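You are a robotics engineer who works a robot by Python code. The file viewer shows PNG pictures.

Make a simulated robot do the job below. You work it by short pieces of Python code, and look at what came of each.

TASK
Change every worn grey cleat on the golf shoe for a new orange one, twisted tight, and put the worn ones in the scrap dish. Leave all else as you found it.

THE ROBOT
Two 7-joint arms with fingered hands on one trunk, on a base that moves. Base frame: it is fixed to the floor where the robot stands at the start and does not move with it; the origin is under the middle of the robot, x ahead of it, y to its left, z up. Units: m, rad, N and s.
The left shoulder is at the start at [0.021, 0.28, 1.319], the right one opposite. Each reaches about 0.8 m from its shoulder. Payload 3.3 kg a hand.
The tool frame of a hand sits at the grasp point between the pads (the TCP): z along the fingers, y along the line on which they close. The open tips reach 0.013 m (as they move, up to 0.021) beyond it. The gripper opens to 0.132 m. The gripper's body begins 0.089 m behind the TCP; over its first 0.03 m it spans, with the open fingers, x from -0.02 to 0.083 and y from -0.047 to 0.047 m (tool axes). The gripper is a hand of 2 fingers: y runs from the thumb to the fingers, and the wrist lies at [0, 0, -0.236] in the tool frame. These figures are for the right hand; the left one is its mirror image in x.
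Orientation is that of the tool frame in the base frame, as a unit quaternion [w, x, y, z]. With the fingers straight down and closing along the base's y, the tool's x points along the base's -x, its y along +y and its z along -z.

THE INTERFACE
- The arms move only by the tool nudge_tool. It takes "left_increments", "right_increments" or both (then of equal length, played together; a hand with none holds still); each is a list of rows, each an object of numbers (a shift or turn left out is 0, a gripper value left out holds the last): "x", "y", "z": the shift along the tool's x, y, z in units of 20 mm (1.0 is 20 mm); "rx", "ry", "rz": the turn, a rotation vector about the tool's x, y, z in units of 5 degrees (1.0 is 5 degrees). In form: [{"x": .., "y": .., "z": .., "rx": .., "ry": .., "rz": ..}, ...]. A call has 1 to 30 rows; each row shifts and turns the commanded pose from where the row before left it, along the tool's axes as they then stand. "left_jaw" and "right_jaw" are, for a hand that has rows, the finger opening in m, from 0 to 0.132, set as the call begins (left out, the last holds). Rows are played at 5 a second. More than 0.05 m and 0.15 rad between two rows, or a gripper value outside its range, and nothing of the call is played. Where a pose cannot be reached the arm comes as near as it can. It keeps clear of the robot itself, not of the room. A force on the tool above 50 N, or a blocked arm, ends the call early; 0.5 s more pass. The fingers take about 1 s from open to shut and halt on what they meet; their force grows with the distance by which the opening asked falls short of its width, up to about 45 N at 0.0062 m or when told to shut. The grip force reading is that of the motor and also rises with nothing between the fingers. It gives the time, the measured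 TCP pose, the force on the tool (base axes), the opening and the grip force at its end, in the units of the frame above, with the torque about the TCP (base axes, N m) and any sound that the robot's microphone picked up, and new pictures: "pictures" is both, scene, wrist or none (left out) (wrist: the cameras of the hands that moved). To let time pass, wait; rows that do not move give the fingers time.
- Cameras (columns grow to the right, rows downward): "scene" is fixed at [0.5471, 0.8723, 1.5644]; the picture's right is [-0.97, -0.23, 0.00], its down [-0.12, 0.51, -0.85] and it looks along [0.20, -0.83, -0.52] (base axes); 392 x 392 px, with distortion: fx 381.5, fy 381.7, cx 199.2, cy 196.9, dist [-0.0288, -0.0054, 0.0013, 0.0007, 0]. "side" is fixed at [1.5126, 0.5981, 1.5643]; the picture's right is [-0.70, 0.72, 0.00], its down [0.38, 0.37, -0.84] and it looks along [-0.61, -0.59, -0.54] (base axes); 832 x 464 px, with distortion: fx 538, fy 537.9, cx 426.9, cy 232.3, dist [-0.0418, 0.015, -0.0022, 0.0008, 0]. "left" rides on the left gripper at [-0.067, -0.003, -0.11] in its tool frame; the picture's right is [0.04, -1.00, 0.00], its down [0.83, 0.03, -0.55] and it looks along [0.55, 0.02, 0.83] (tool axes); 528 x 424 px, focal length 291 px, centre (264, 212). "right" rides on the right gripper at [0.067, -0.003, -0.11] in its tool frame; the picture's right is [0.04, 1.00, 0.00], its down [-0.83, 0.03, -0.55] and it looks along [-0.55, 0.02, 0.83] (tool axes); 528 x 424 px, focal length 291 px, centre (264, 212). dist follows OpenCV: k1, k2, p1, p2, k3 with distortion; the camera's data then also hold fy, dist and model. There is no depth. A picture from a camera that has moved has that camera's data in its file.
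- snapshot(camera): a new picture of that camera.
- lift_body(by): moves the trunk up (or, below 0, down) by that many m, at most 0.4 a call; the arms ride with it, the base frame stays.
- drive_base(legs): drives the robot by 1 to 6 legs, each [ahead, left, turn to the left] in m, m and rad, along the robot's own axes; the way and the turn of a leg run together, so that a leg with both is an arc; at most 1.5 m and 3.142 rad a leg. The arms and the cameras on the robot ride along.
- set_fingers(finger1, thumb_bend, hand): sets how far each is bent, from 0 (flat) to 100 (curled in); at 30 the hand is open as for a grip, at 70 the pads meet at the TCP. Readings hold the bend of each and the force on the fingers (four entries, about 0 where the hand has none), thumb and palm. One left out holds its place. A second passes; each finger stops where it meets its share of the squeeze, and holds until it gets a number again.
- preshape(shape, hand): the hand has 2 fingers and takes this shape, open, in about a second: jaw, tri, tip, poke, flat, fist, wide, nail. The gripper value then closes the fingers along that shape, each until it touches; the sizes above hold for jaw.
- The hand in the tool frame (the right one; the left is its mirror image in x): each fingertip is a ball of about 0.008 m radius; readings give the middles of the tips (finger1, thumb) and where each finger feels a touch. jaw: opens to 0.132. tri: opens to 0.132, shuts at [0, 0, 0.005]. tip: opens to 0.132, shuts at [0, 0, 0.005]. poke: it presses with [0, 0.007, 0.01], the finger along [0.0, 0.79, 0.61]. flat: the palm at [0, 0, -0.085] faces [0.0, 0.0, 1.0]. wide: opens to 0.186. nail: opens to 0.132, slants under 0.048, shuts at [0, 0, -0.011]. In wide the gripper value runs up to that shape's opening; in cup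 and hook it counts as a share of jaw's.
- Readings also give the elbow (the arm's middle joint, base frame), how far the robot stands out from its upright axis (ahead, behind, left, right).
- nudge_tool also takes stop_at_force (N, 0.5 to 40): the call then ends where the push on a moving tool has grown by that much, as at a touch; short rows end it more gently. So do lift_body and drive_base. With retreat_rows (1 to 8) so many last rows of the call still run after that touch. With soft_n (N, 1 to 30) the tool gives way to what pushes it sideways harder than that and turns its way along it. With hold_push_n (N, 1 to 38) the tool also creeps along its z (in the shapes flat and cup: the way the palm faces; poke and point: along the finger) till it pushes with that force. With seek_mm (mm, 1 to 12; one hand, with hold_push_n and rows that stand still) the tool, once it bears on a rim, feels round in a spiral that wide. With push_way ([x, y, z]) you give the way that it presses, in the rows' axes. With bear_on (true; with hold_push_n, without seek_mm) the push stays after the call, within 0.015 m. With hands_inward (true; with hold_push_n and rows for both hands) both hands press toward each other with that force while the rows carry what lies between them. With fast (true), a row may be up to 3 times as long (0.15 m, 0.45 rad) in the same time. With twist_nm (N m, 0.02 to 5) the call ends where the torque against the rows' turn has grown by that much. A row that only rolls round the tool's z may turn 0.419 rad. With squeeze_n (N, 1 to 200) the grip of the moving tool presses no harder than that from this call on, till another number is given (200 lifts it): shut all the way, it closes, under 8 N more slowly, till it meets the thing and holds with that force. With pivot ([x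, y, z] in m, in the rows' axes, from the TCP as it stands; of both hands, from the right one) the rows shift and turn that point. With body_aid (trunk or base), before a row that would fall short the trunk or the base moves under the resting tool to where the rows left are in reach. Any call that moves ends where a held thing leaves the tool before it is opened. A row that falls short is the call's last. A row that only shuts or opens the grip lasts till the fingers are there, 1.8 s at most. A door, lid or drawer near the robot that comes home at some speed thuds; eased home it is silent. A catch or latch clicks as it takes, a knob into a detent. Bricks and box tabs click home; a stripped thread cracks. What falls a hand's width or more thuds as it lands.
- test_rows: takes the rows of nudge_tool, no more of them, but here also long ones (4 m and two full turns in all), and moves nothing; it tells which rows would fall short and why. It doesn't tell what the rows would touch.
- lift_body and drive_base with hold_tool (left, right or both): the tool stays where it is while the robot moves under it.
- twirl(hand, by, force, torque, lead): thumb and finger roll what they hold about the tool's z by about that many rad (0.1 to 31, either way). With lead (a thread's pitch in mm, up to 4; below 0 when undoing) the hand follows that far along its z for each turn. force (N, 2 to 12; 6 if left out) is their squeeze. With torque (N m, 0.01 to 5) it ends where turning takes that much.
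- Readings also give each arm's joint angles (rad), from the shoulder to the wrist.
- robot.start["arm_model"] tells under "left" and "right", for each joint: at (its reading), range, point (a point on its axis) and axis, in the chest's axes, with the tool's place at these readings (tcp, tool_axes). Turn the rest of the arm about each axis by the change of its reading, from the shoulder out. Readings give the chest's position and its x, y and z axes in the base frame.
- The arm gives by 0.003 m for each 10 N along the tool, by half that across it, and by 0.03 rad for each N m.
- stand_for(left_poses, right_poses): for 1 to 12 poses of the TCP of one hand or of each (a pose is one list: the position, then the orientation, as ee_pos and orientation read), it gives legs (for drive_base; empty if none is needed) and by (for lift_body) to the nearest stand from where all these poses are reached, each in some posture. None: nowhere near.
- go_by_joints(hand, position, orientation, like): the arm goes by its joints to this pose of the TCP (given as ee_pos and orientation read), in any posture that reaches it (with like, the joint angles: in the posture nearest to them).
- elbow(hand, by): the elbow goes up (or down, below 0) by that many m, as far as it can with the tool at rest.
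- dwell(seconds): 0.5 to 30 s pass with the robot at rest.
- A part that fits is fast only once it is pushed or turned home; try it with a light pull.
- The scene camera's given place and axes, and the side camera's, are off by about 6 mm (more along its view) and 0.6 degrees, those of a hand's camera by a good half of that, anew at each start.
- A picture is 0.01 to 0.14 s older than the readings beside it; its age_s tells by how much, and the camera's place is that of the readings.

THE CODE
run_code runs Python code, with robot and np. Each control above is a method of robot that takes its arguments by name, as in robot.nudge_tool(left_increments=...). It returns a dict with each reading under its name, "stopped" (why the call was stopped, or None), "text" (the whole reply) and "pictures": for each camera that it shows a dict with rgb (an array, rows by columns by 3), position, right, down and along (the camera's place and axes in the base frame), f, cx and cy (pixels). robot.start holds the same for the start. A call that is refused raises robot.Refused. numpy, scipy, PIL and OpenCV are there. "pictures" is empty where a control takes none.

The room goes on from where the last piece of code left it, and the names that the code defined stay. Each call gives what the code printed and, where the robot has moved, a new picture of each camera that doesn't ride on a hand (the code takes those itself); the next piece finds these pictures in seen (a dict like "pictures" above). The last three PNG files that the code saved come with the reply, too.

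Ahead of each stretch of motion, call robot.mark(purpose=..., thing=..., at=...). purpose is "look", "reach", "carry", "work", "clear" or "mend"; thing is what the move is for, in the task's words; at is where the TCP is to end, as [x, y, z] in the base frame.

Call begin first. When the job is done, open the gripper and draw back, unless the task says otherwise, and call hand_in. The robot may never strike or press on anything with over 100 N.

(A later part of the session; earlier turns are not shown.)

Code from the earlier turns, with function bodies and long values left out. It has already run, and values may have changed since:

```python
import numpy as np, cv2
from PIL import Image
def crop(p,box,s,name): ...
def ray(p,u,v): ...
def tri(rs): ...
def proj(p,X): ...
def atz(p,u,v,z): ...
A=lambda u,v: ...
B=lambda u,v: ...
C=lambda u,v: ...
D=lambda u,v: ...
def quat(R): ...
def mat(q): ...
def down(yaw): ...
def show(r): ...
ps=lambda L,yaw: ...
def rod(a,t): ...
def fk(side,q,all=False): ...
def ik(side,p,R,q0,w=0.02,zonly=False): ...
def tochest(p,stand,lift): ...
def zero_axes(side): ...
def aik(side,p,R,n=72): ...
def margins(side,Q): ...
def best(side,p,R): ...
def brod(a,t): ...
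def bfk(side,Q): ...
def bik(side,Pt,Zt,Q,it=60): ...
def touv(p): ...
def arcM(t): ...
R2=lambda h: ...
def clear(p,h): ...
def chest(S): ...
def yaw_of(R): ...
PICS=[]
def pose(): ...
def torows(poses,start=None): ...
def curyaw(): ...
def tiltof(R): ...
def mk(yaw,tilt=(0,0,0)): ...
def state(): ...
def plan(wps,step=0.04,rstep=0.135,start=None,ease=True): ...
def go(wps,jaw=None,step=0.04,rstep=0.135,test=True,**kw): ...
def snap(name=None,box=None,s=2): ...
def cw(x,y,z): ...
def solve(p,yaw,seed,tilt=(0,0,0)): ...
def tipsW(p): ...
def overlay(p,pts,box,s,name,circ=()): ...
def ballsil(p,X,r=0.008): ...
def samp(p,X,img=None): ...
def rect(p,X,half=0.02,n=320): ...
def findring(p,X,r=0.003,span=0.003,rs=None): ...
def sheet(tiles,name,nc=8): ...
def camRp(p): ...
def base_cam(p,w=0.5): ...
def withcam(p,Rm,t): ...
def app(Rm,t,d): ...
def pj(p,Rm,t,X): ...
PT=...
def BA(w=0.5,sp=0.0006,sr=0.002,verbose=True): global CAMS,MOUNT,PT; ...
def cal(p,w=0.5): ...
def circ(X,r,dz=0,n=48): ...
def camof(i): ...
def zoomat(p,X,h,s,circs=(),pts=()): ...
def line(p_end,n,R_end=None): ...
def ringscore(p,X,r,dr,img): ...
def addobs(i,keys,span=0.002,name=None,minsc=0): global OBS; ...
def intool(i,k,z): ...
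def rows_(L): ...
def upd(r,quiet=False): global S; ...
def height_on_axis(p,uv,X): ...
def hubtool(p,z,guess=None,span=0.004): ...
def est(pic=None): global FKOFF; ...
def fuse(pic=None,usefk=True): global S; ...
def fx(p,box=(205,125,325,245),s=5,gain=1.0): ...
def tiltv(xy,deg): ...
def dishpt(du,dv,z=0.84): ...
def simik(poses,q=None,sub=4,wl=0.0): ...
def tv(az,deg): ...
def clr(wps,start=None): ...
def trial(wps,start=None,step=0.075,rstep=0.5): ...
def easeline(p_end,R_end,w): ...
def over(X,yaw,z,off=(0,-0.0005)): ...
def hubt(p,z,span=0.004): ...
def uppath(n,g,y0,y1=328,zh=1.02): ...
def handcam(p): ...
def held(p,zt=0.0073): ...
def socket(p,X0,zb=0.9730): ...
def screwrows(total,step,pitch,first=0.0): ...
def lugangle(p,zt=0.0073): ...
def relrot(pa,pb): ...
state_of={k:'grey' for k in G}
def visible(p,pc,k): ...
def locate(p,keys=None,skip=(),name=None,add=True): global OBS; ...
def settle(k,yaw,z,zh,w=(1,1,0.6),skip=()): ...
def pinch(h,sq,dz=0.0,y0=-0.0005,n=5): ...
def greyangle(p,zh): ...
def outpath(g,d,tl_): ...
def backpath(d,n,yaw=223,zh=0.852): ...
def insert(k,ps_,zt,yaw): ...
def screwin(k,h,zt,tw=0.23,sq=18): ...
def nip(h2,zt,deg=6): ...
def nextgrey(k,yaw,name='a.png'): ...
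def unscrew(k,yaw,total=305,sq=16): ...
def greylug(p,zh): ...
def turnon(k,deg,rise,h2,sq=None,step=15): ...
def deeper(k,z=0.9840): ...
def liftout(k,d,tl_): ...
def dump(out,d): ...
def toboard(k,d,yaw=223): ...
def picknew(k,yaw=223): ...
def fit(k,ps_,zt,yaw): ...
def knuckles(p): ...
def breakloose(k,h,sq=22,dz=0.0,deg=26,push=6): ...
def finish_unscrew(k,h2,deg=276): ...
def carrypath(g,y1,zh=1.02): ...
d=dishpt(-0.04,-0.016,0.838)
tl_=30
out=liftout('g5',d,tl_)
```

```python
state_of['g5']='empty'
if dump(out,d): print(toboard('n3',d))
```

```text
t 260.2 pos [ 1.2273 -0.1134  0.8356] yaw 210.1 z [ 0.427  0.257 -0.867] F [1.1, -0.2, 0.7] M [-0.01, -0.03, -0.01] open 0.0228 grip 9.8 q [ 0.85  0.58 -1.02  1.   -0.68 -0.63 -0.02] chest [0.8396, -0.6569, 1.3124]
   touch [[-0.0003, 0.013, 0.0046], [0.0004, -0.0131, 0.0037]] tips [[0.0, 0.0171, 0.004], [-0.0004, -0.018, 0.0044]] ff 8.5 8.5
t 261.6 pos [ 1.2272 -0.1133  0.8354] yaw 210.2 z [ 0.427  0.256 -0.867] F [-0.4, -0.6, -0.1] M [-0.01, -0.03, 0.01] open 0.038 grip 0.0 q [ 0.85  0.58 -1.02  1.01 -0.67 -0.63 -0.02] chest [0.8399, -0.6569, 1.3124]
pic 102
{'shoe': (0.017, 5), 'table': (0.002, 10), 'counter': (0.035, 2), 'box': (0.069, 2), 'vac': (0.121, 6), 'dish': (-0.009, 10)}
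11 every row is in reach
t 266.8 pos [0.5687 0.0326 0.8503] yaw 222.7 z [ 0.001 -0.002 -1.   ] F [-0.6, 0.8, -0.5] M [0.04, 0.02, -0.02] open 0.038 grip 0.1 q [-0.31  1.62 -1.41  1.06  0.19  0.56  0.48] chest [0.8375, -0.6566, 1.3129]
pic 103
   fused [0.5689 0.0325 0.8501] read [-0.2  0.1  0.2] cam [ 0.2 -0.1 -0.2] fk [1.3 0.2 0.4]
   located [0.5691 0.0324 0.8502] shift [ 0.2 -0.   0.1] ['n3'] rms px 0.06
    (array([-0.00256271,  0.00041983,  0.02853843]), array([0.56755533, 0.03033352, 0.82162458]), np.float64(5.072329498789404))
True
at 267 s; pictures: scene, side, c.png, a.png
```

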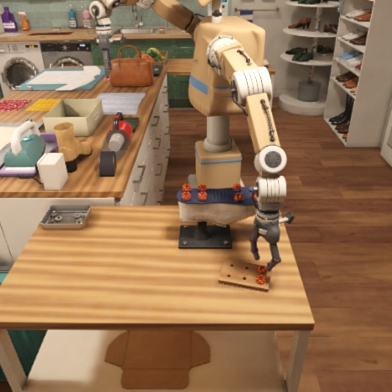

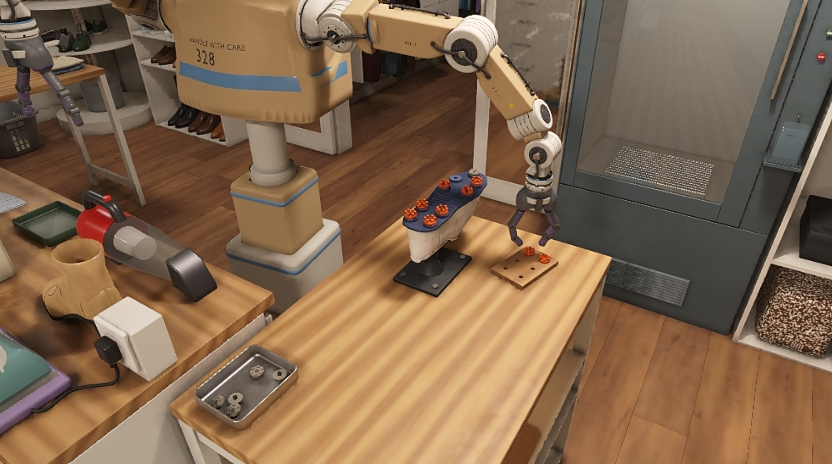

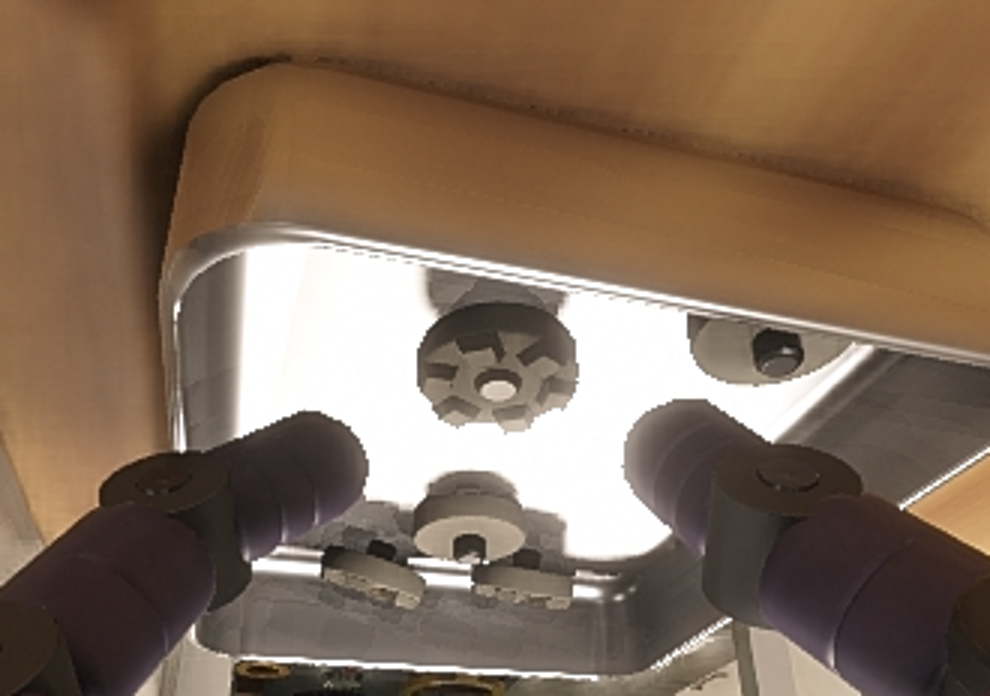

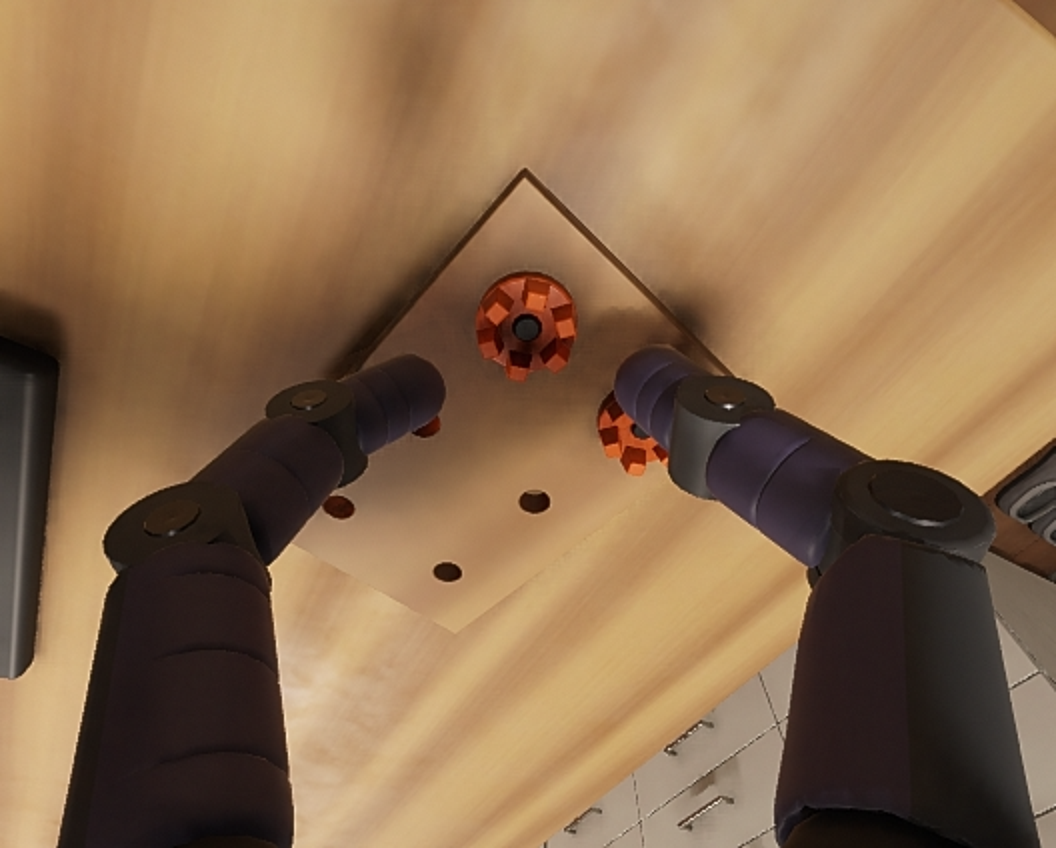

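```python
zt=picknew('n3')
if zt is not None: ps_=carrypath(PT['g5'],345)
```

```text
t 268.1 pos [0.5692 0.0295 0.8304] yaw 223.2 z [-0.    -0.004 -1.   ] F [0.3, 0.5, -0.6] M [0.02, 0.0, 0.03] open 0.038 grip 0.1 q [-0.3   1.55 -1.38  0.99  0.13  0.56  0.45] chest [0.8375, -0.6566, 1.3129]
pic 104
   fused [0.5693 0.0298 0.829 ] read [-0.1 -0.3  1.4] cam [ 0.1  0.3 -1.4] fk [-0.2 -0.7 -0.3]
   located [0.5685 0.0293 0.8286] shift [-0.9 -0.5 -0.4] ['n3'] rms px 0.18
   hub in tool [ 0.0002 -0.0014  0.007 ] [0.5677 0.0304 0.8216] 4.2
t 269.3 pos [0.5675 0.0308 0.8285] yaw 223.1 z [-0.    -0.004 -1.   ] F [-0.5, -0.4, 0.5] M [0.02, -0.02, -0.01] open 0.0231 grip 9.6 q [-0.3   1.55 -1.38  0.98  0.13  0.57  0.44] chest [0.8375, -0.6566, 1.3129]
   touch [[0.0001, 0.0123, 0.0055], [-0.0009, -0.0116, 0.0044]] tips [[-0.0003, 0.0189, 0.0055], [-0.0002, -0.0184, 0.0046]] ff 6.0 6.0
pic 105
   fused [0.568  0.0303 0.8289] read [-0.5  0.5 -0.4] cam [ 0.5 -0.5  0.4] fk [ 0.6  1.3 -0.2]
   no hubs
zt 0.0073 (array([-0.0001419 , -0.00017438,  0.00727476]), np.float64(3.883738816514029))
{'shoe': (0.04, 10), 'table': (0.029, 10), 'counter': (0.538, 2), 'box': (0.675, 5), 'vac': (0.562, 5), 'dish': (0.568, 2)}
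20 every row is in reach
at 269 s; pictures: scene, side, b.png
```

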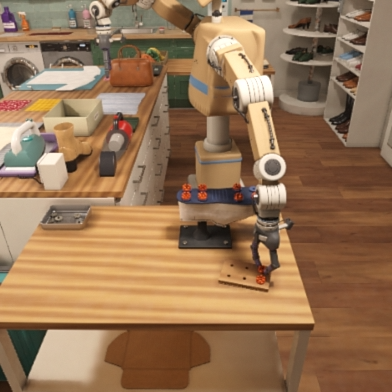

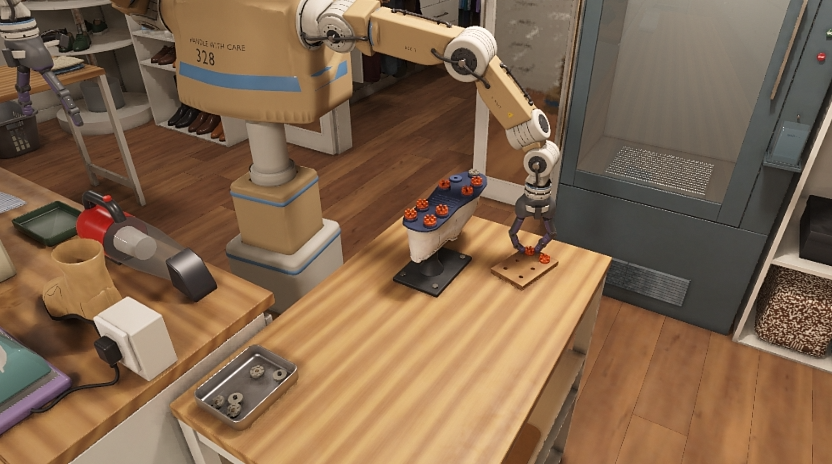

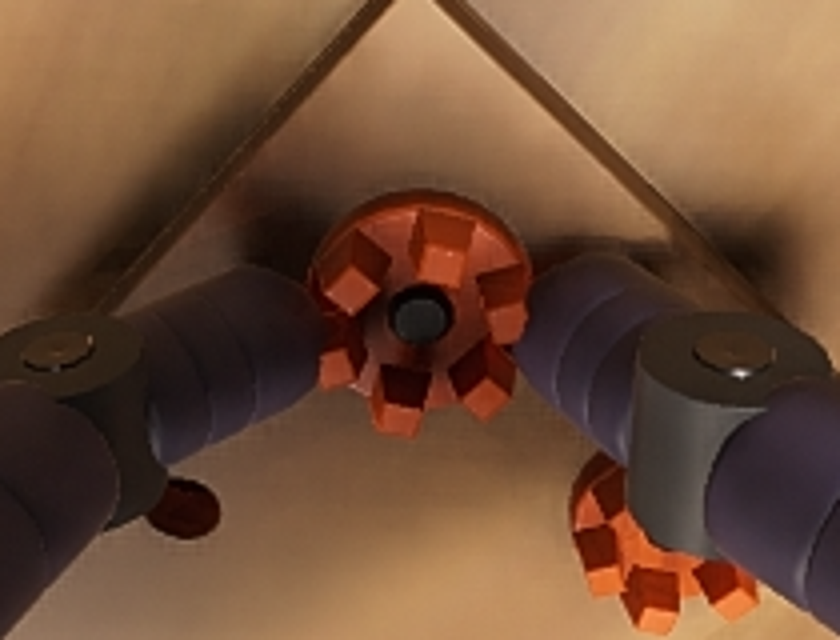

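```python
h2=fit('g5',ps_,zt,345)
```

```text
t 273.8 pos [ 0.6257 -0.1634  1.0205] yaw 345.3 z [ 0.001  0.004 -1.   ] F [-0.9, -0.9, -0.2] M [-0.01, 0.01, 0.01] open 0.0216 grip 10.2 q [ 0.09  2.47 -1.76  2.37  0.04  0.1   2.36] chest [0.8377, -0.6572, 1.3129]
   touch [[-0.0001, 0.0124, 0.0048], [-0.0003, -0.012, 0.0051]] tips [[-0.0003, 0.0189, 0.0055], [-0.0002, -0.0184, 0.0046]] ff 8.0 8.1
pic 106
   fused [ 0.6257 -0.1632  1.0197] read [ 0.  -0.2  0.8] cam [ 0.4 -0.4 -0.6] fk [-0.5  0.6 -0.2]
   located [ 0.6256 -0.163   1.0198] shift [-0.1  0.2  0.2] ['g6', 'g3', 'g4', 'o3'] rms px 2.35
   held [-0.0002  0.      0.0073] 9.2 socket [ 0.6257 -0.1629  0.973 ] map [ 0.6255 -0.1629  0.9794] 10.8
t 276.7 pos [ 0.625  -0.1613  0.9884] yaw 345.2 z [ 0.004 -0.001 -1.   ] F [0.5, -0.8, -1.2] M [-0.01, 0.0, -0.04] open 0.0216 grip 9.8 q [ 0.12  2.35 -1.78  2.33  0.05  0.01  2.36] chest [0.8378, -0.657, 1.3129]
   touch [[-0.0004, 0.0124, 0.0062], [0.0002, -0.0122, 0.0052]] tips [[-0.0003, 0.0189, 0.0055], [-0.0002, -0.0184, 0.0046]] ff 7.8 7.9
   > stopped in row 12 (left hand): the force on the tool changed by as much as was asked; the commanded pose now lies on the row's line, as far along as the tool got
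pic 107
   fused [ 0.6249 -0.1622  0.9885] read [ 0.1  0.9 -0.1] cam [ 0.4 -0.7 -0.3] fk [-0.5 -0.2  0.4]
   located [ 0.625  -0.1625  0.9886] shift [ 0.1 -0.3  0.1] ['g6', 'g3'] rms px 0.1
   held [-0.0005 -0.0002  0.0073] hub at [ 0.6255 -0.1628  0.9813] lug 30.5
t 280.8 pos [ 0.6246 -0.165   0.9871] yaw 66.5 z [-0.001 -0.003 -1.   ] F [1.0, -2.8, 2.4] M [0.0, -0.03, 0.17] open 0.0207 grip 19.7 q [-0.06  2.31 -1.76  2.33  0.21  0.   -2.48] chest [0.838, -0.6576, 1.3132]
   touch [[-0.0005, 0.0133, 0.0051], [0.0001, -0.0118, 0.0051]] tips [[-0.0001, 0.0166, 0.004], [-0.0002, -0.0175, 0.0044]] ff 19.3 20.2
   > stopped in row 18 (left hand): the torque grew by the amount asked; the commanded pose is now the measured one
pic 108
   fused [ 0.6254 -0.1646  0.9862] read [-0.8 -0.4  0.9] cam [ 0.9 -0.3 -0.8] fk [-0.1  0.7 -0.1]
   located [ 0.6256 -0.1643  0.9862] shift [0.2 0.3 0. ] ['g6', 'g3', 'o3'] rms px 0.67
   held [-0.0013  0.0004  0.0073] hub at [ 0.6257 -0.1629  0.979 ] hand turned 278.7 cleat turned 265.8 lug 4.7
at 281 s; pictures: scene, side, b.png, a.png
```

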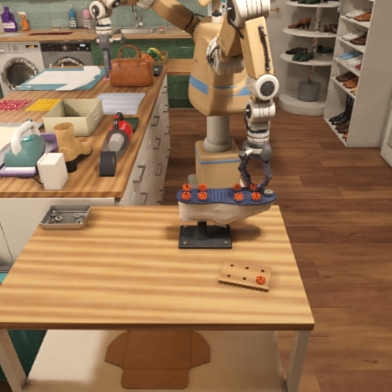

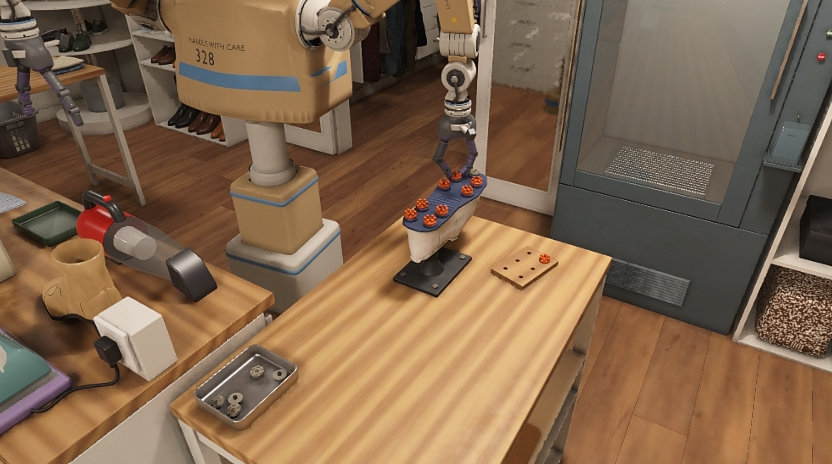

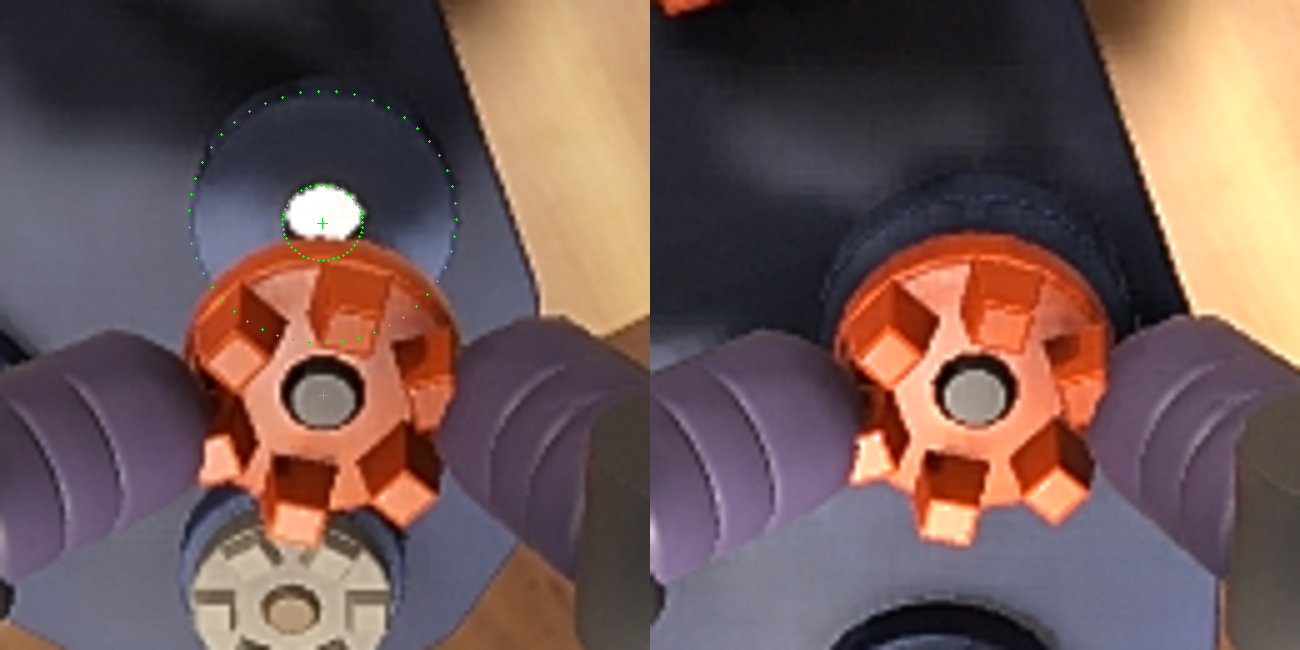

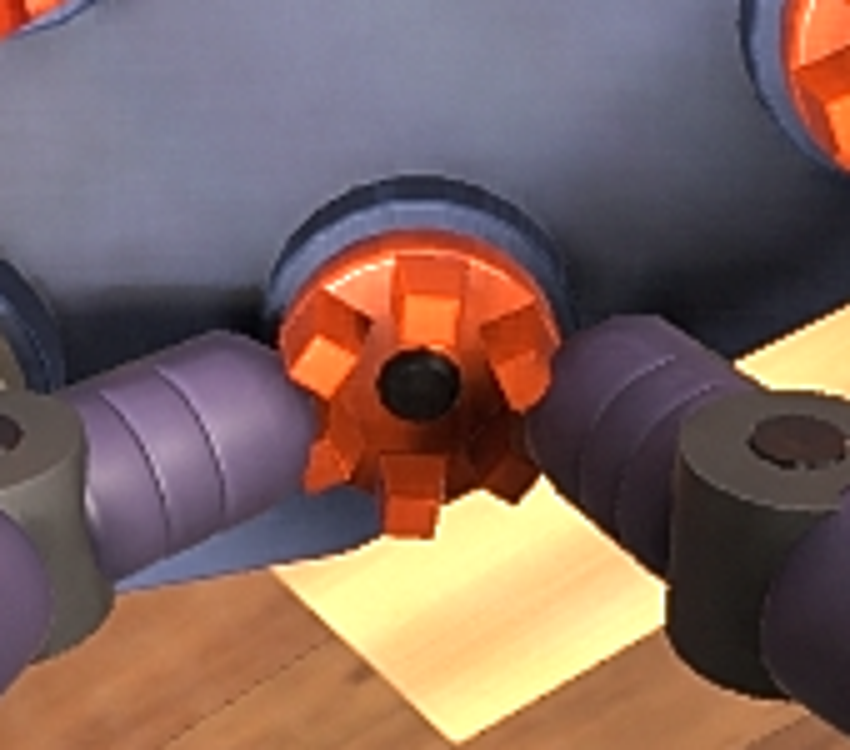

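```python
robot.mark(purpose='work',thing='new orange cleat: twist it tight',at=[float(PT['g5'][0]),float(PT['g5'][1]),0.986])
nip(h2,zt,deg=8); Image.fromarray(np.hstack([fx(q_,(180,110,350,260),4,1.3) for q_ in PICS[-2:]])).save('a.png')
```

```text
t 281.4 pos [ 0.6237 -0.1667  0.9876] yaw 58.9 z [-0.003  0.001 -1.   ] F [-0.5, -4.9, 2.2] M [-0.03, -0.01, 0.21] open 0.0204 grip 20.2 q [-0.07  2.31 -1.76  2.33  0.21 -0.   -2.62] chest [0.8368, -0.6572, 1.3125]
   touch [[-0.0005, 0.0111, 0.0057], [-0.0009, -0.0122, 0.005]] tips [[-0.0001, 0.0166, 0.004], [-0.0002, -0.0175, 0.0044]] ff 18.7 17.0
pic 109
   fused [ 0.6237 -0.1656  0.9866] read [ 0.  -1.1  1. ] cam [ 0.3 -0.2 -0.1] fk [-0.3  1.2 -0.8]
   lug 4.7 -> 2.5 slip (np.float64(7.0), np.float64(0.68)) [-0.003   0.0002  0.0073]
at 281 s; pictures: scene, side, a.png
```

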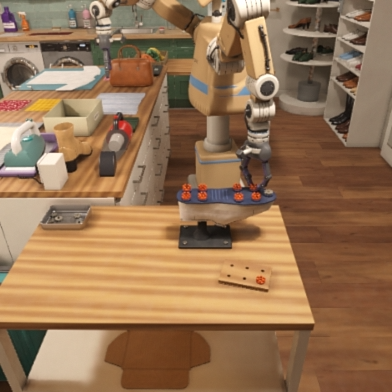

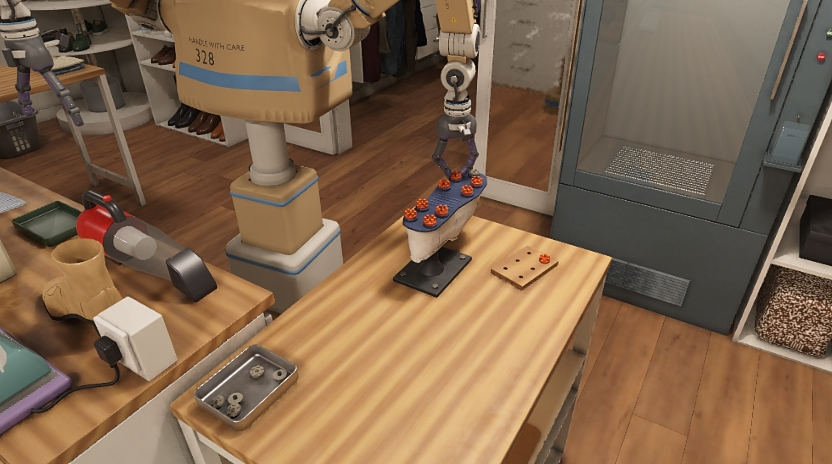

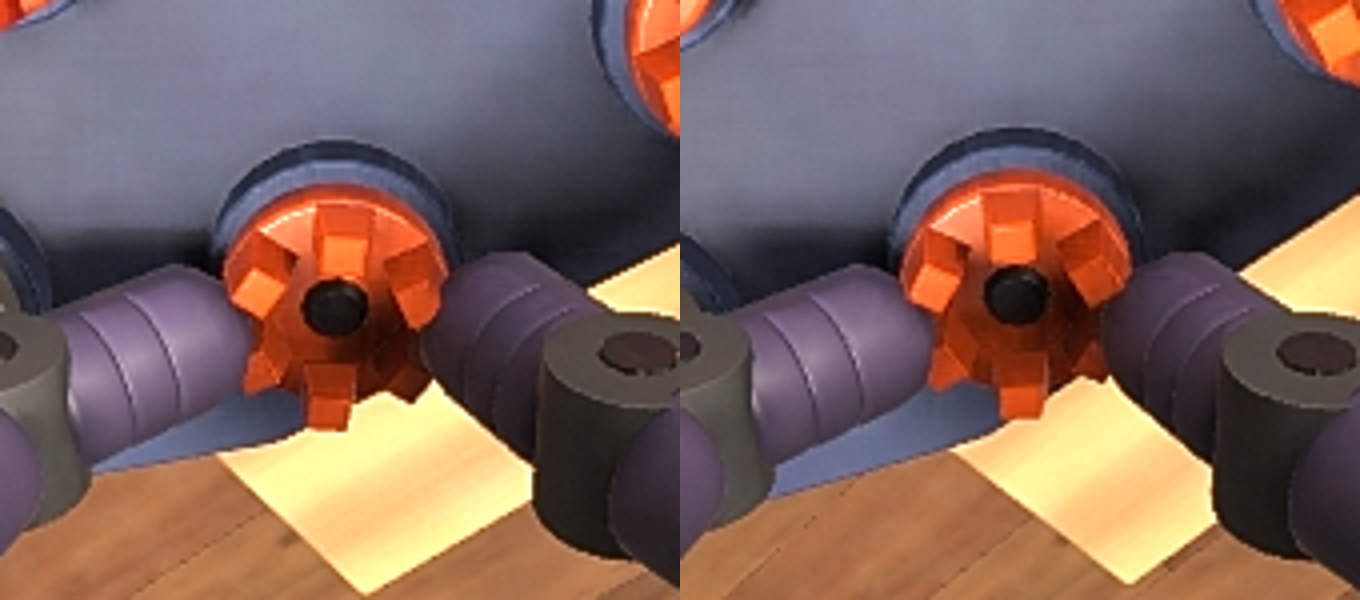

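```python
l0=lugangle(PICS[-1],zt)
upd(robot.nudge_tool(left_increments=rows_([(-0.0016,0,0.0006,0.5),(-0.001,0,0.0003,2),(0,0,0,2.5),(0,0,0,2.5)]),pivot=[-0.003,0.0002,0],twist_nm=0.1,squeeze_n=26,left_jaw=0.0))
fuse();p=PICS[-1];print('   lug',round(l0,1),'->',round(lugangle(p,zt),1),'slip',relrot(PICS[-2],p),held(p,zt)[0].round(4))
Image.fromarray(np.hstack([fx(q_,(180,110,350,260),4,1.3) for q_ in PICS[-2:]])).save('a.png')
```

```text
t 282.6 pos [ 0.6232 -0.1671  0.9876] yaw 56.6 z [-0.005 -0.007 -1.   ] F [-1.2, -3.6, 1.5] M [-0.08, -0.02, 0.18] open 0.0199 grip 26.6 q [-0.07  2.31 -1.76  2.33  0.21  0.   -2.66] chest [0.8361, -0.657, 1.313]
   touch [[-0.0008, 0.0122, 0.0049], [-0.0007, -0.0109, 0.0047]] tips [[-0.0001, 0.0166, 0.004], [-0.0002, -0.0175, 0.0044]] ff 23.9 22.0
   > stopped in row 4 (left hand): the torque grew by the amount asked; the commanded pose is now the measured one
pic 110
   fused [ 0.623  -0.1659  0.9866] read [ 0.2 -1.2  1. ] cam [ 1.   0.2 -0.7] fk [-1.2  1.  -0.4]
   lug 2.5 -> 3.2 slip (np.float64(2.5), np.float64(0.79)) [-0.0038  0.0001  0.0072]
at 283 s; pictures: scene, side, a.png
```

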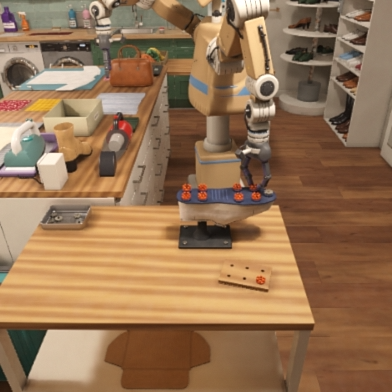

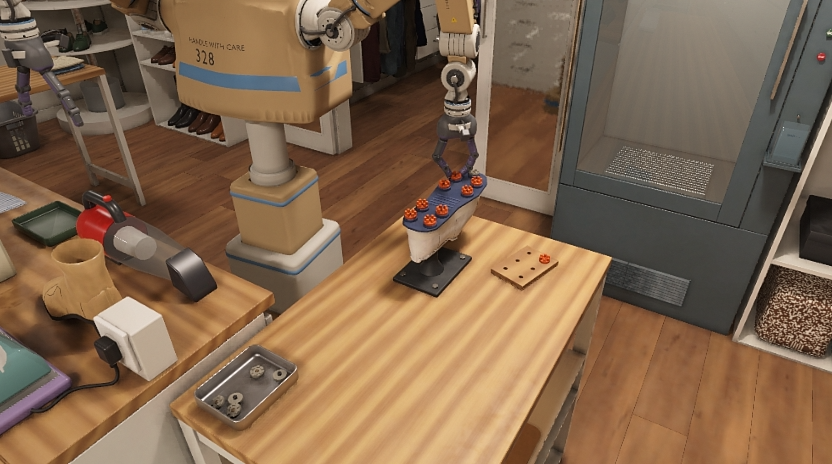

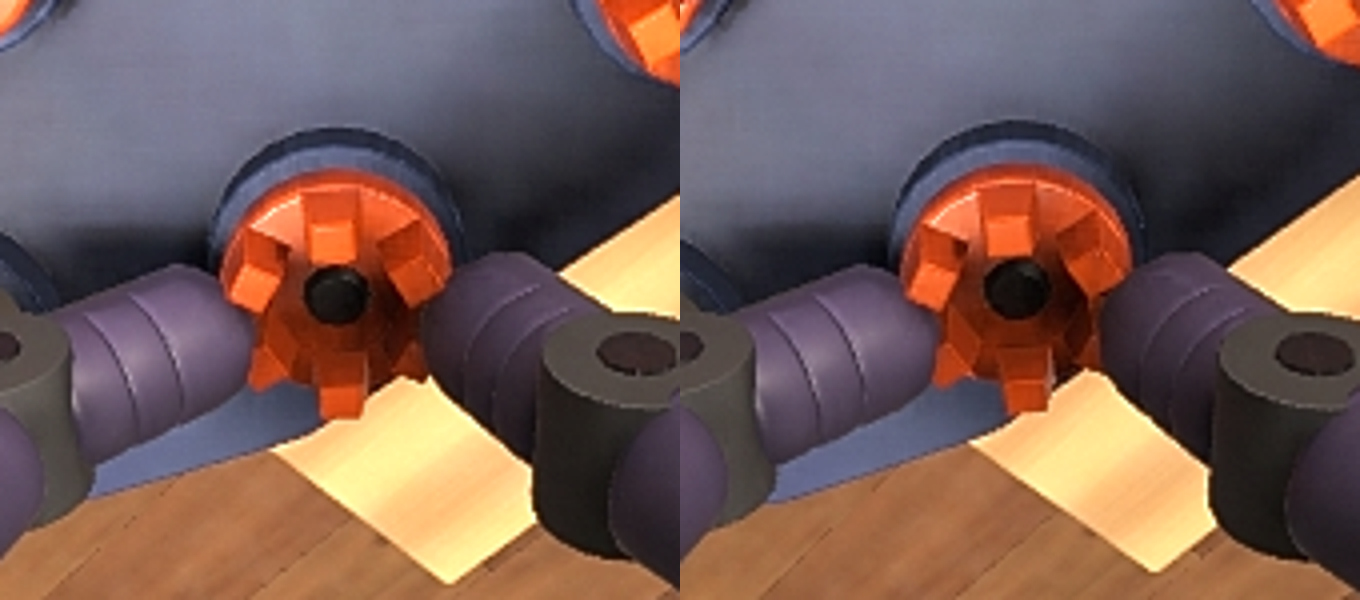

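```python
print(robot.start['arm_model']['left'].keys() if hasattr(robot.start['arm_model']['left'],'keys') else '')
am=robot.start['arm_model']['left']
print([j['range'] for j in am['joints']] if 'joints' in am else am)
p0=pose()[0];y0=state()[3];g=PT['g6']
for yaw in (40,44,48):
    w=[[p0[0],p0[1],1.004,y0],[(p0[0]+g[0])/2,(p0[1]+g[1])/2,1.012,(y0+yaw)/2],list(over(g,yaw,1.007))+[yaw],list(over(g,yaw,0.996))+[yaw]]
    print(yaw,trial(w+[list(over(g,yaw,0.984))+[yaw]],step=0.02))
    print(yaw,'with turn',trial(w+[list(over(g,yaw,0.984))+[yaw]]+[list(over(g,yaw+a_,0.986))+[yaw+a_] for a_ in (100,200,310)],step=0.03,rstep=0.35))
```

```text
dict_keys(['at', 'range', 'point', 'axis', 'slides', 'tcp', 'tool_axes'])
{'at': [2.48238, -0.04485, -2.43124, 1.06849, -1.4303, 1.17984, -2.37679], 'range': [[-1.15192, 2.96706], [-0.40143, 2.56563], [-2.56563, 2.56563], [0.03491, 2.51327], [-1.46608, 1.46608], [-2.00713, 2.00713], [-3.00197, 3.00197]], 'point': [[0.0146, 0.2142, 0.0009], [0.0146, 0.2802, 0.0009], [0.0678, 0.2763, 0.0702], [0.2083, 0.2487, 0.2179], [0.3748, 0.1392, 0.2355], [0.4204, 0.1864, 0.2091], [0.4211, 0.1864, 0.1541]], 'axis': [[0.0, -1.0, 0.0], [-0.7929, 0.0, 0.6093], [-0.6087, 0.0448, -0.7922], [0.5378, 0.7574, -0.3704], [-0.2527, -0.2743, -0.9278], [-0.7211, 0.6928, -0.0085], [-0.0122, -0.0005, 0.9999]], 'slides': [False, False, False, False, False, False, False], 'tcp': [0.4233, 0.1865, -0.0272], 'tool_axes': [[-0.9999, 0.0005, -0.0122], [0.0005, 1.0, 0.0005], [0.0122, 0.0005, -0.9999]]}
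5 every row is in reach
40 True
19 every row is in reach
40 with turn True
5 every row is in reach
44 True
19 every row is in reach
44 with turn True
5 every row is in reach
48 True
19 every row is in reach
48 with turn True
at 283 s; pictures: scene, side
```

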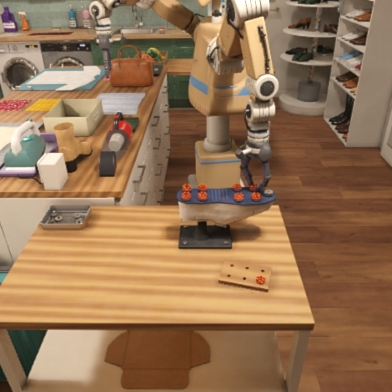

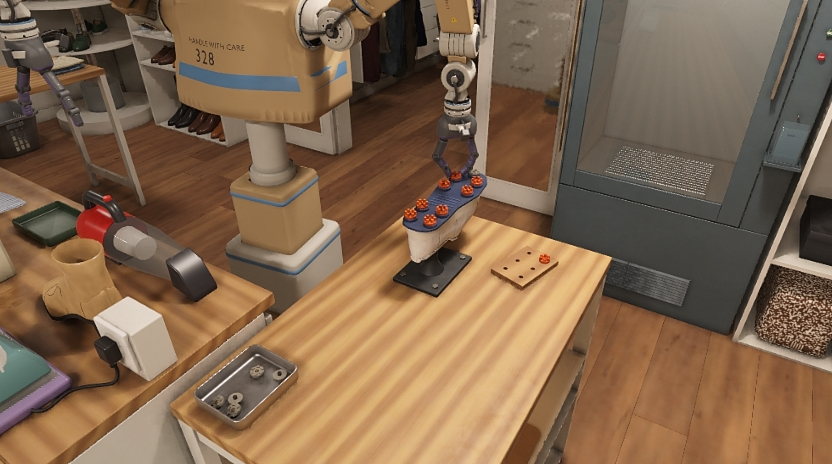

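```python
state_of['g5']='new';ZG=0.9840
def nextgrey2(k,yaw,jaw,name='a.png'):
    p0=pose()[0];y0=state()[3];g=PT[k]
    robot.mark(purpose='clear',thing='new orange cleat: let go',at=[float(p0[0]),float(p0[1]),1.005])
    upd(robot.nudge_tool(left_increments=rows_([(0,0,0,0)]),left_jaw=jaw))
    p0=pose()[0]
    robot.mark(purpose='reach',thing='last worn grey cleat',at=[float(g[0]),float(g[1]),ZG])
    w=[[p0[0],p0[1],1.005,y0],[(p0[0]+g[0])/2,(p0[1]+g[1])/2,1.012,(y0+yaw)/2],list(over(g,yaw,1.007))+[yaw],list(over(g,yaw,0.996))+[yaw]]
    if not trial(w+[list(over(g,yaw,ZG))+[yaw]],step=0.02): return None
    go(w,step=0.022);fuse();p=PICS[-1];locate(p,name='b.png');print('   ',hubt(p,g[2]));crop(p,(0,0,528,424),2,name)
    return True
nextgrey2('g6',44,0.032)
```

```text
t 284.7 pos [ 0.6228 -0.167   0.9875] yaw 56.7 z [-0.006 -0.01  -1.   ] F [0.1, -0.6, 0.2] M [0.02, 0.0, -0.03] open 0.0317 grip 0.2 q [-0.07  2.31 -1.76  2.33  0.21  0.   -2.65] chest [0.8379, -0.657, 1.3122]
5 every row is in reach
t 286.1 pos [ 0.5813 -0.141   0.9945] yaw 43.2 z [ 0.005  0.004 -1.   ] F [-0.6, 0.3, -0.4] M [0.03, -0.03, -0.02] open 0.0328 grip 0.1 q [-0.01  2.3  -1.92  2.17  0.28  0.15 -2.95] chest [0.8378, -0.6568, 1.3121]
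pic 111
   fused [ 0.5813 -0.1416  0.9939] read [0.  0.6 0.6] cam [0.1 0.  0.3] fk [-0.1 -0.6 -0.9]
   located [ 0.5812 -0.1415  0.9944] shift [-0.1  0.1  0.5] ['g6', 'g5', 'g3', 'o3'] rms px 0.61
    (array([ 0.00328891, -0.00111229,  0.01507866]), array([ 0.57959162, -0.14452158,  0.97926749]), np.float64(3.231526225246214))
at 286 s; pictures: scene, side, b.png, a.png
```

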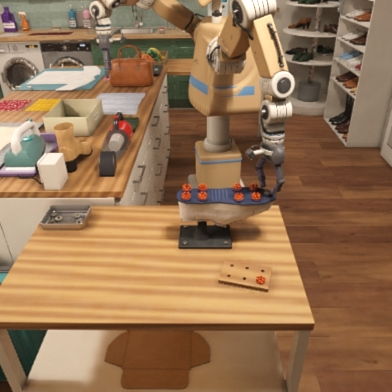

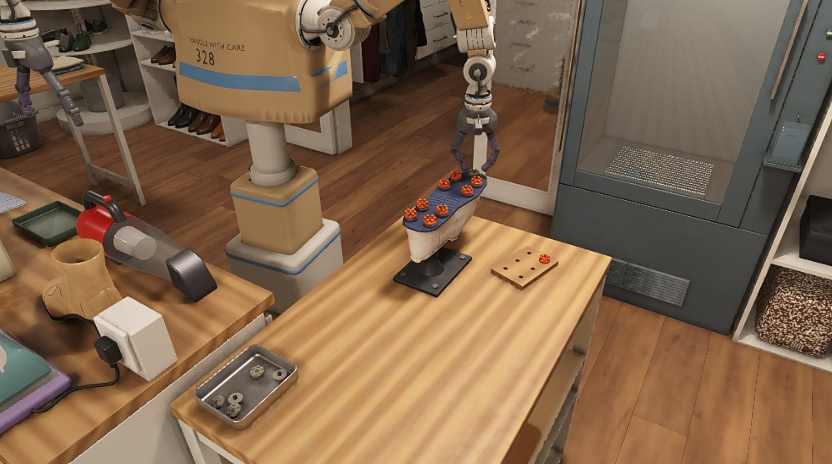

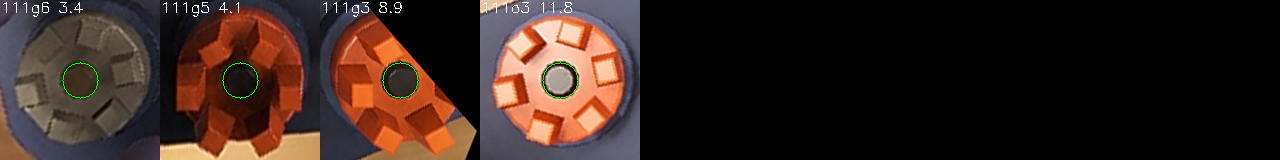

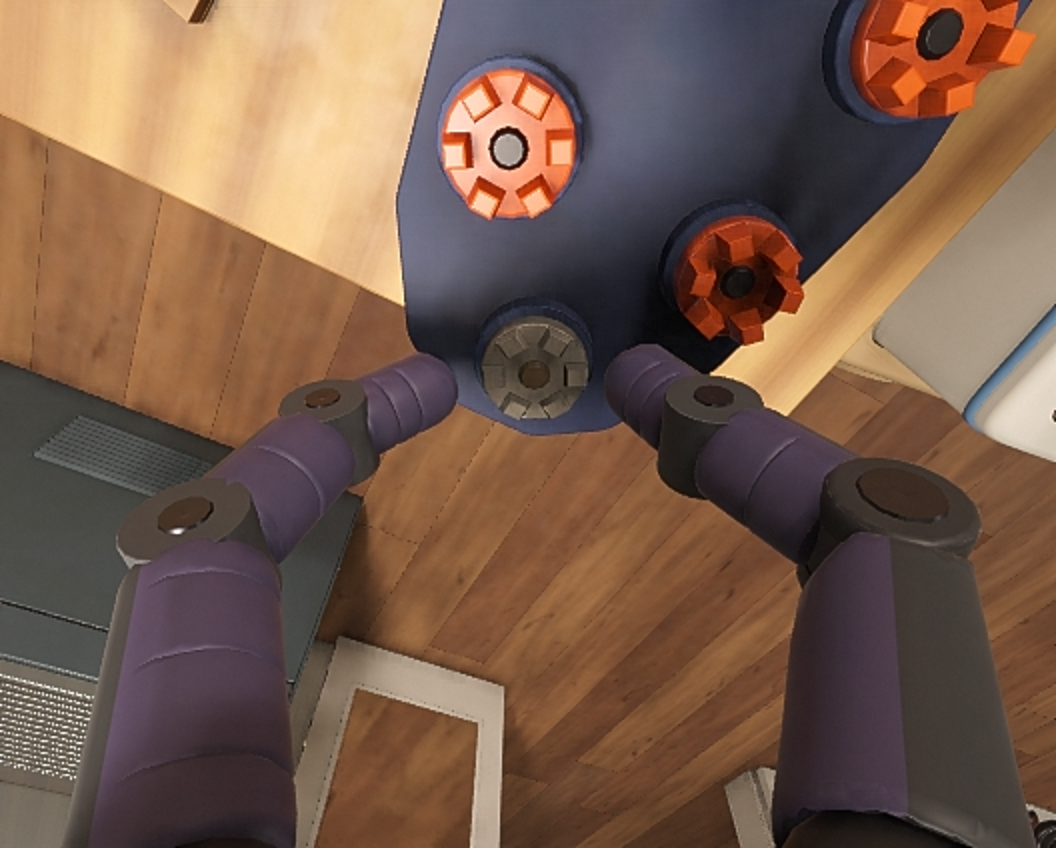

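```python
h,p=settle('g6',45,ZG,0.9792);print(pose()[0]);Image.fromarray(fx(p,(160,110,400,270),4,1.3)).save('a.png')
```

```text
t 287.0 pos [ 0.5776 -0.1442  0.9844] yaw 44.8 z [ 0.003 -0.001 -1.   ] F [1.2, -0.4, 0.6] M [0.02, -0.01, -0.01] open 0.0328 grip 0.1 q [ 0.    2.26 -1.93  2.16  0.28  0.12 -2.93] chest [0.8377, -0.6569, 1.3121]
pic 112
   fused [ 0.5781 -0.1446  0.9835] read [-0.5  0.4  0.9] cam [ 0.2 -0.8  0.1] fk [ 0.3  0.4 -1. ]
   located [ 0.5788 -0.1445  0.9835] shift [ 0.7  0.1 -0. ] ['g5', 'o3'] rms px 0.78
   hub in tool [-0.0005 -0.0005  0.0043] [ 0.5795 -0.1445  0.9792] 2.6
[ 0.57877437 -0.14448222  0.98354712]
at 287 s; pictures: scene, side, a.png
```

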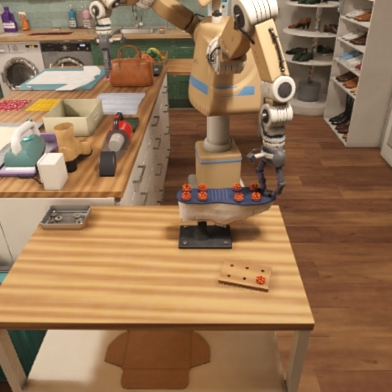

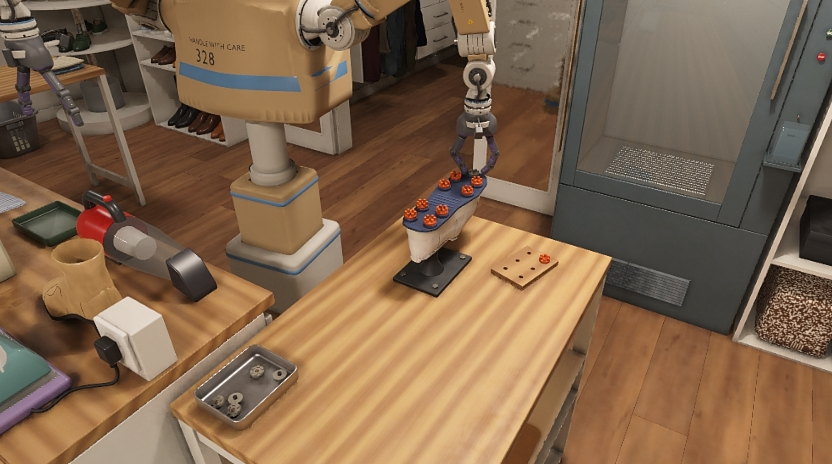

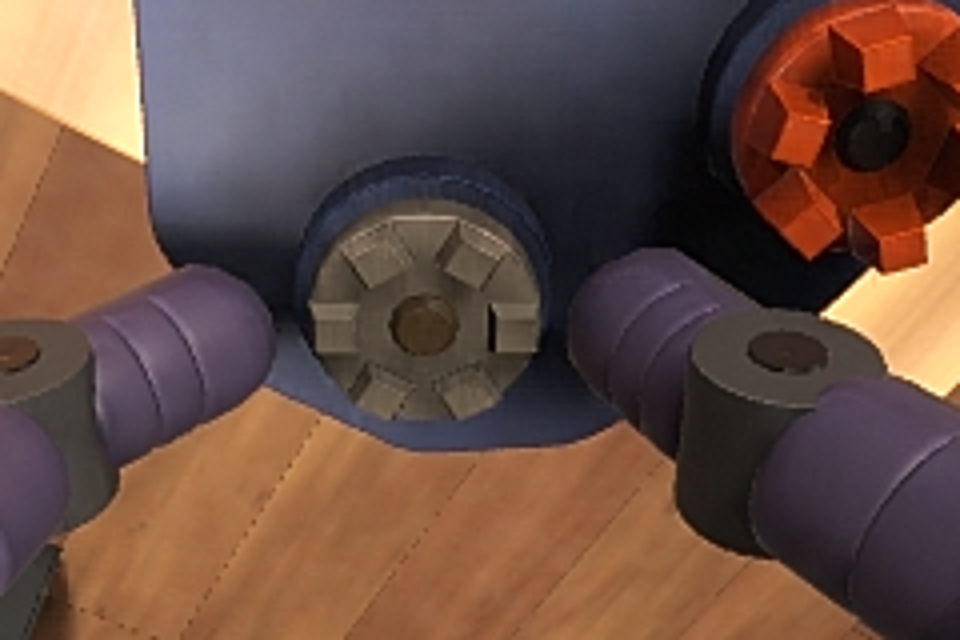

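```python
robot.mark(purpose='reach',thing='worn grey cleat: pinch it',at=[float(PT['g6'][0]),float(PT['g6'][1]),0.9836])
h2=breakloose('g6',h,dz=0.0,deg=42)
```

```text
t 289.2 pos [ 0.5781 -0.1449  0.9841] yaw 44.8 z [ 0.002  0.001 -1.   ] F [0.6, -1.7, 2.4] M [0.04, -0.01, 0.03] open 0.0212 grip 21.8 q [-0.    2.26 -1.93  2.16  0.28  0.13 -2.93] chest [0.8379, -0.6564, 1.3124]
   touch [[-0.0006, 0.0117, 0.0063], [-0.0002, -0.0122, 0.0063]] tips [[-0.0002, 0.0174, 0.0045], [0.0004, -0.0185, 0.0041]] ff 17.6 18.4
pic 113
   fused [ 0.5784 -0.1447  0.9839] read [-0.3 -0.2  0.2] cam [ 0.7 -0.9 -0.1] fk [-0.4  1.1 -0. ]
   hub [-0.0011 -0.0003  0.0048]
t 291.4 pos [ 0.5796 -0.1437  0.9847] yaw 86.8 z [-0.004  0.004 -1.   ] F [0.1, -1.5, 7.6] M [-0.05, -0.02, -0.04] open 0.0218 grip 21.8 q [ 0.06  2.28 -1.92  2.17  0.22  0.12 -2.2 ] chest [0.8383, -0.6569, 1.3124]
   touch [[0.0, 0.0114, 0.0061], [-0.0002, -0.0118, 0.0065]] tips [[0.0003, 0.016, 0.0038], [-0.0001, -0.0159, 0.0027]] ff 19.3 19.8
pic 114
   fused [ 0.5792 -0.1435  0.9849] read [ 0.4 -0.2 -0.2] cam [-0.7 -0.9  0.6] fk [ 0.2  1.1 -0.4]
   hub [-0.0001 -0.0002  0.0056]
at 291 s; pictures: scene, side, a.png, b.png
```

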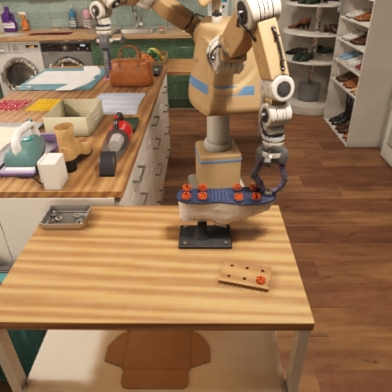

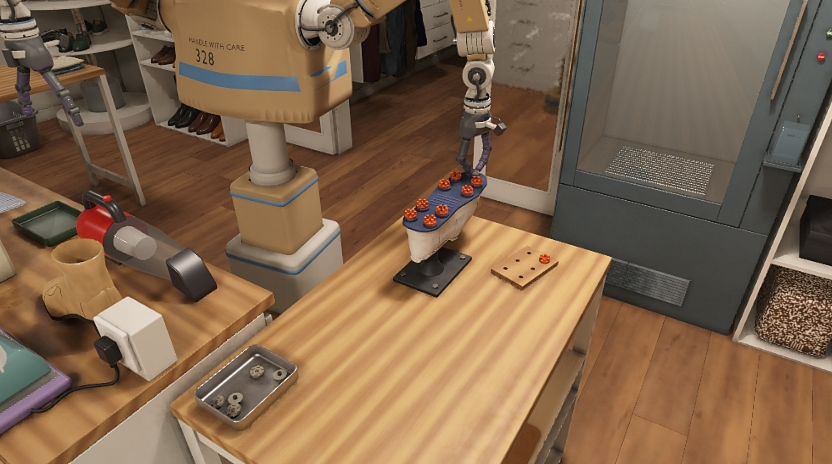

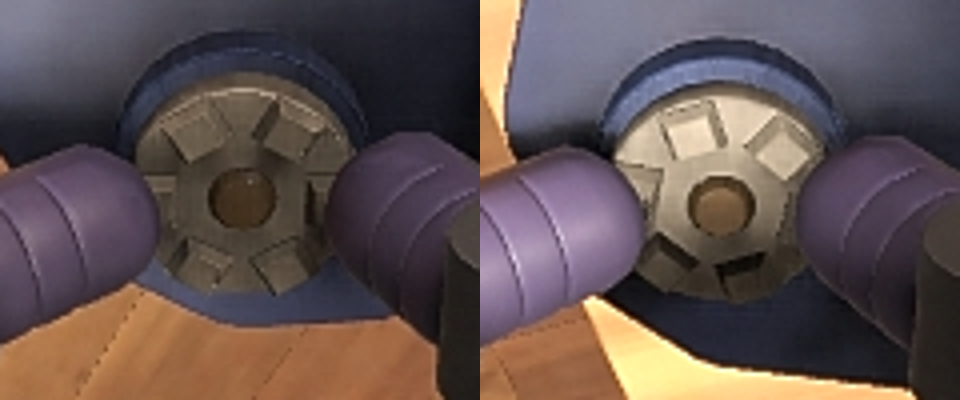

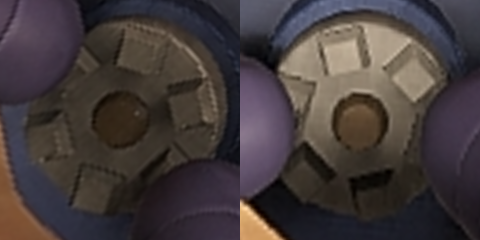

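```python
h2=finish_unscrew('g6',h2,deg=266)
```

```text
t 294.7 pos [ 0.5794 -0.1437  0.9881] yaw 353.0 z [-0.002  0.002 -1.   ] F [0.1, -1.2, 6.8] M [-0.04, 0.0, -0.03] open 0.0211 grip 15.7 q [ 0.48  2.39 -1.91  2.17 -0.23  0.13  2.36] chest [0.8374, -0.6583, 1.3118]
   touch [[0.0, 0.0111, 0.0062], [-0.0008, -0.0121, 0.0057]] tips [[0.0003, 0.016, 0.0038], [0.0003, -0.0175, 0.0052]] ff 13.8 16.0
pic 115
   fused [ 0.5795 -0.1436  0.9871] read [-0.1 -0.1  1. ] cam [ 0.1 -0.2 -0.2] fk [-0.   0.3 -0.8]
   hub [ 0.0003 -0.0004  0.0061] hub height 0.9814
at 295 s; pictures: scene, side, a.png
```

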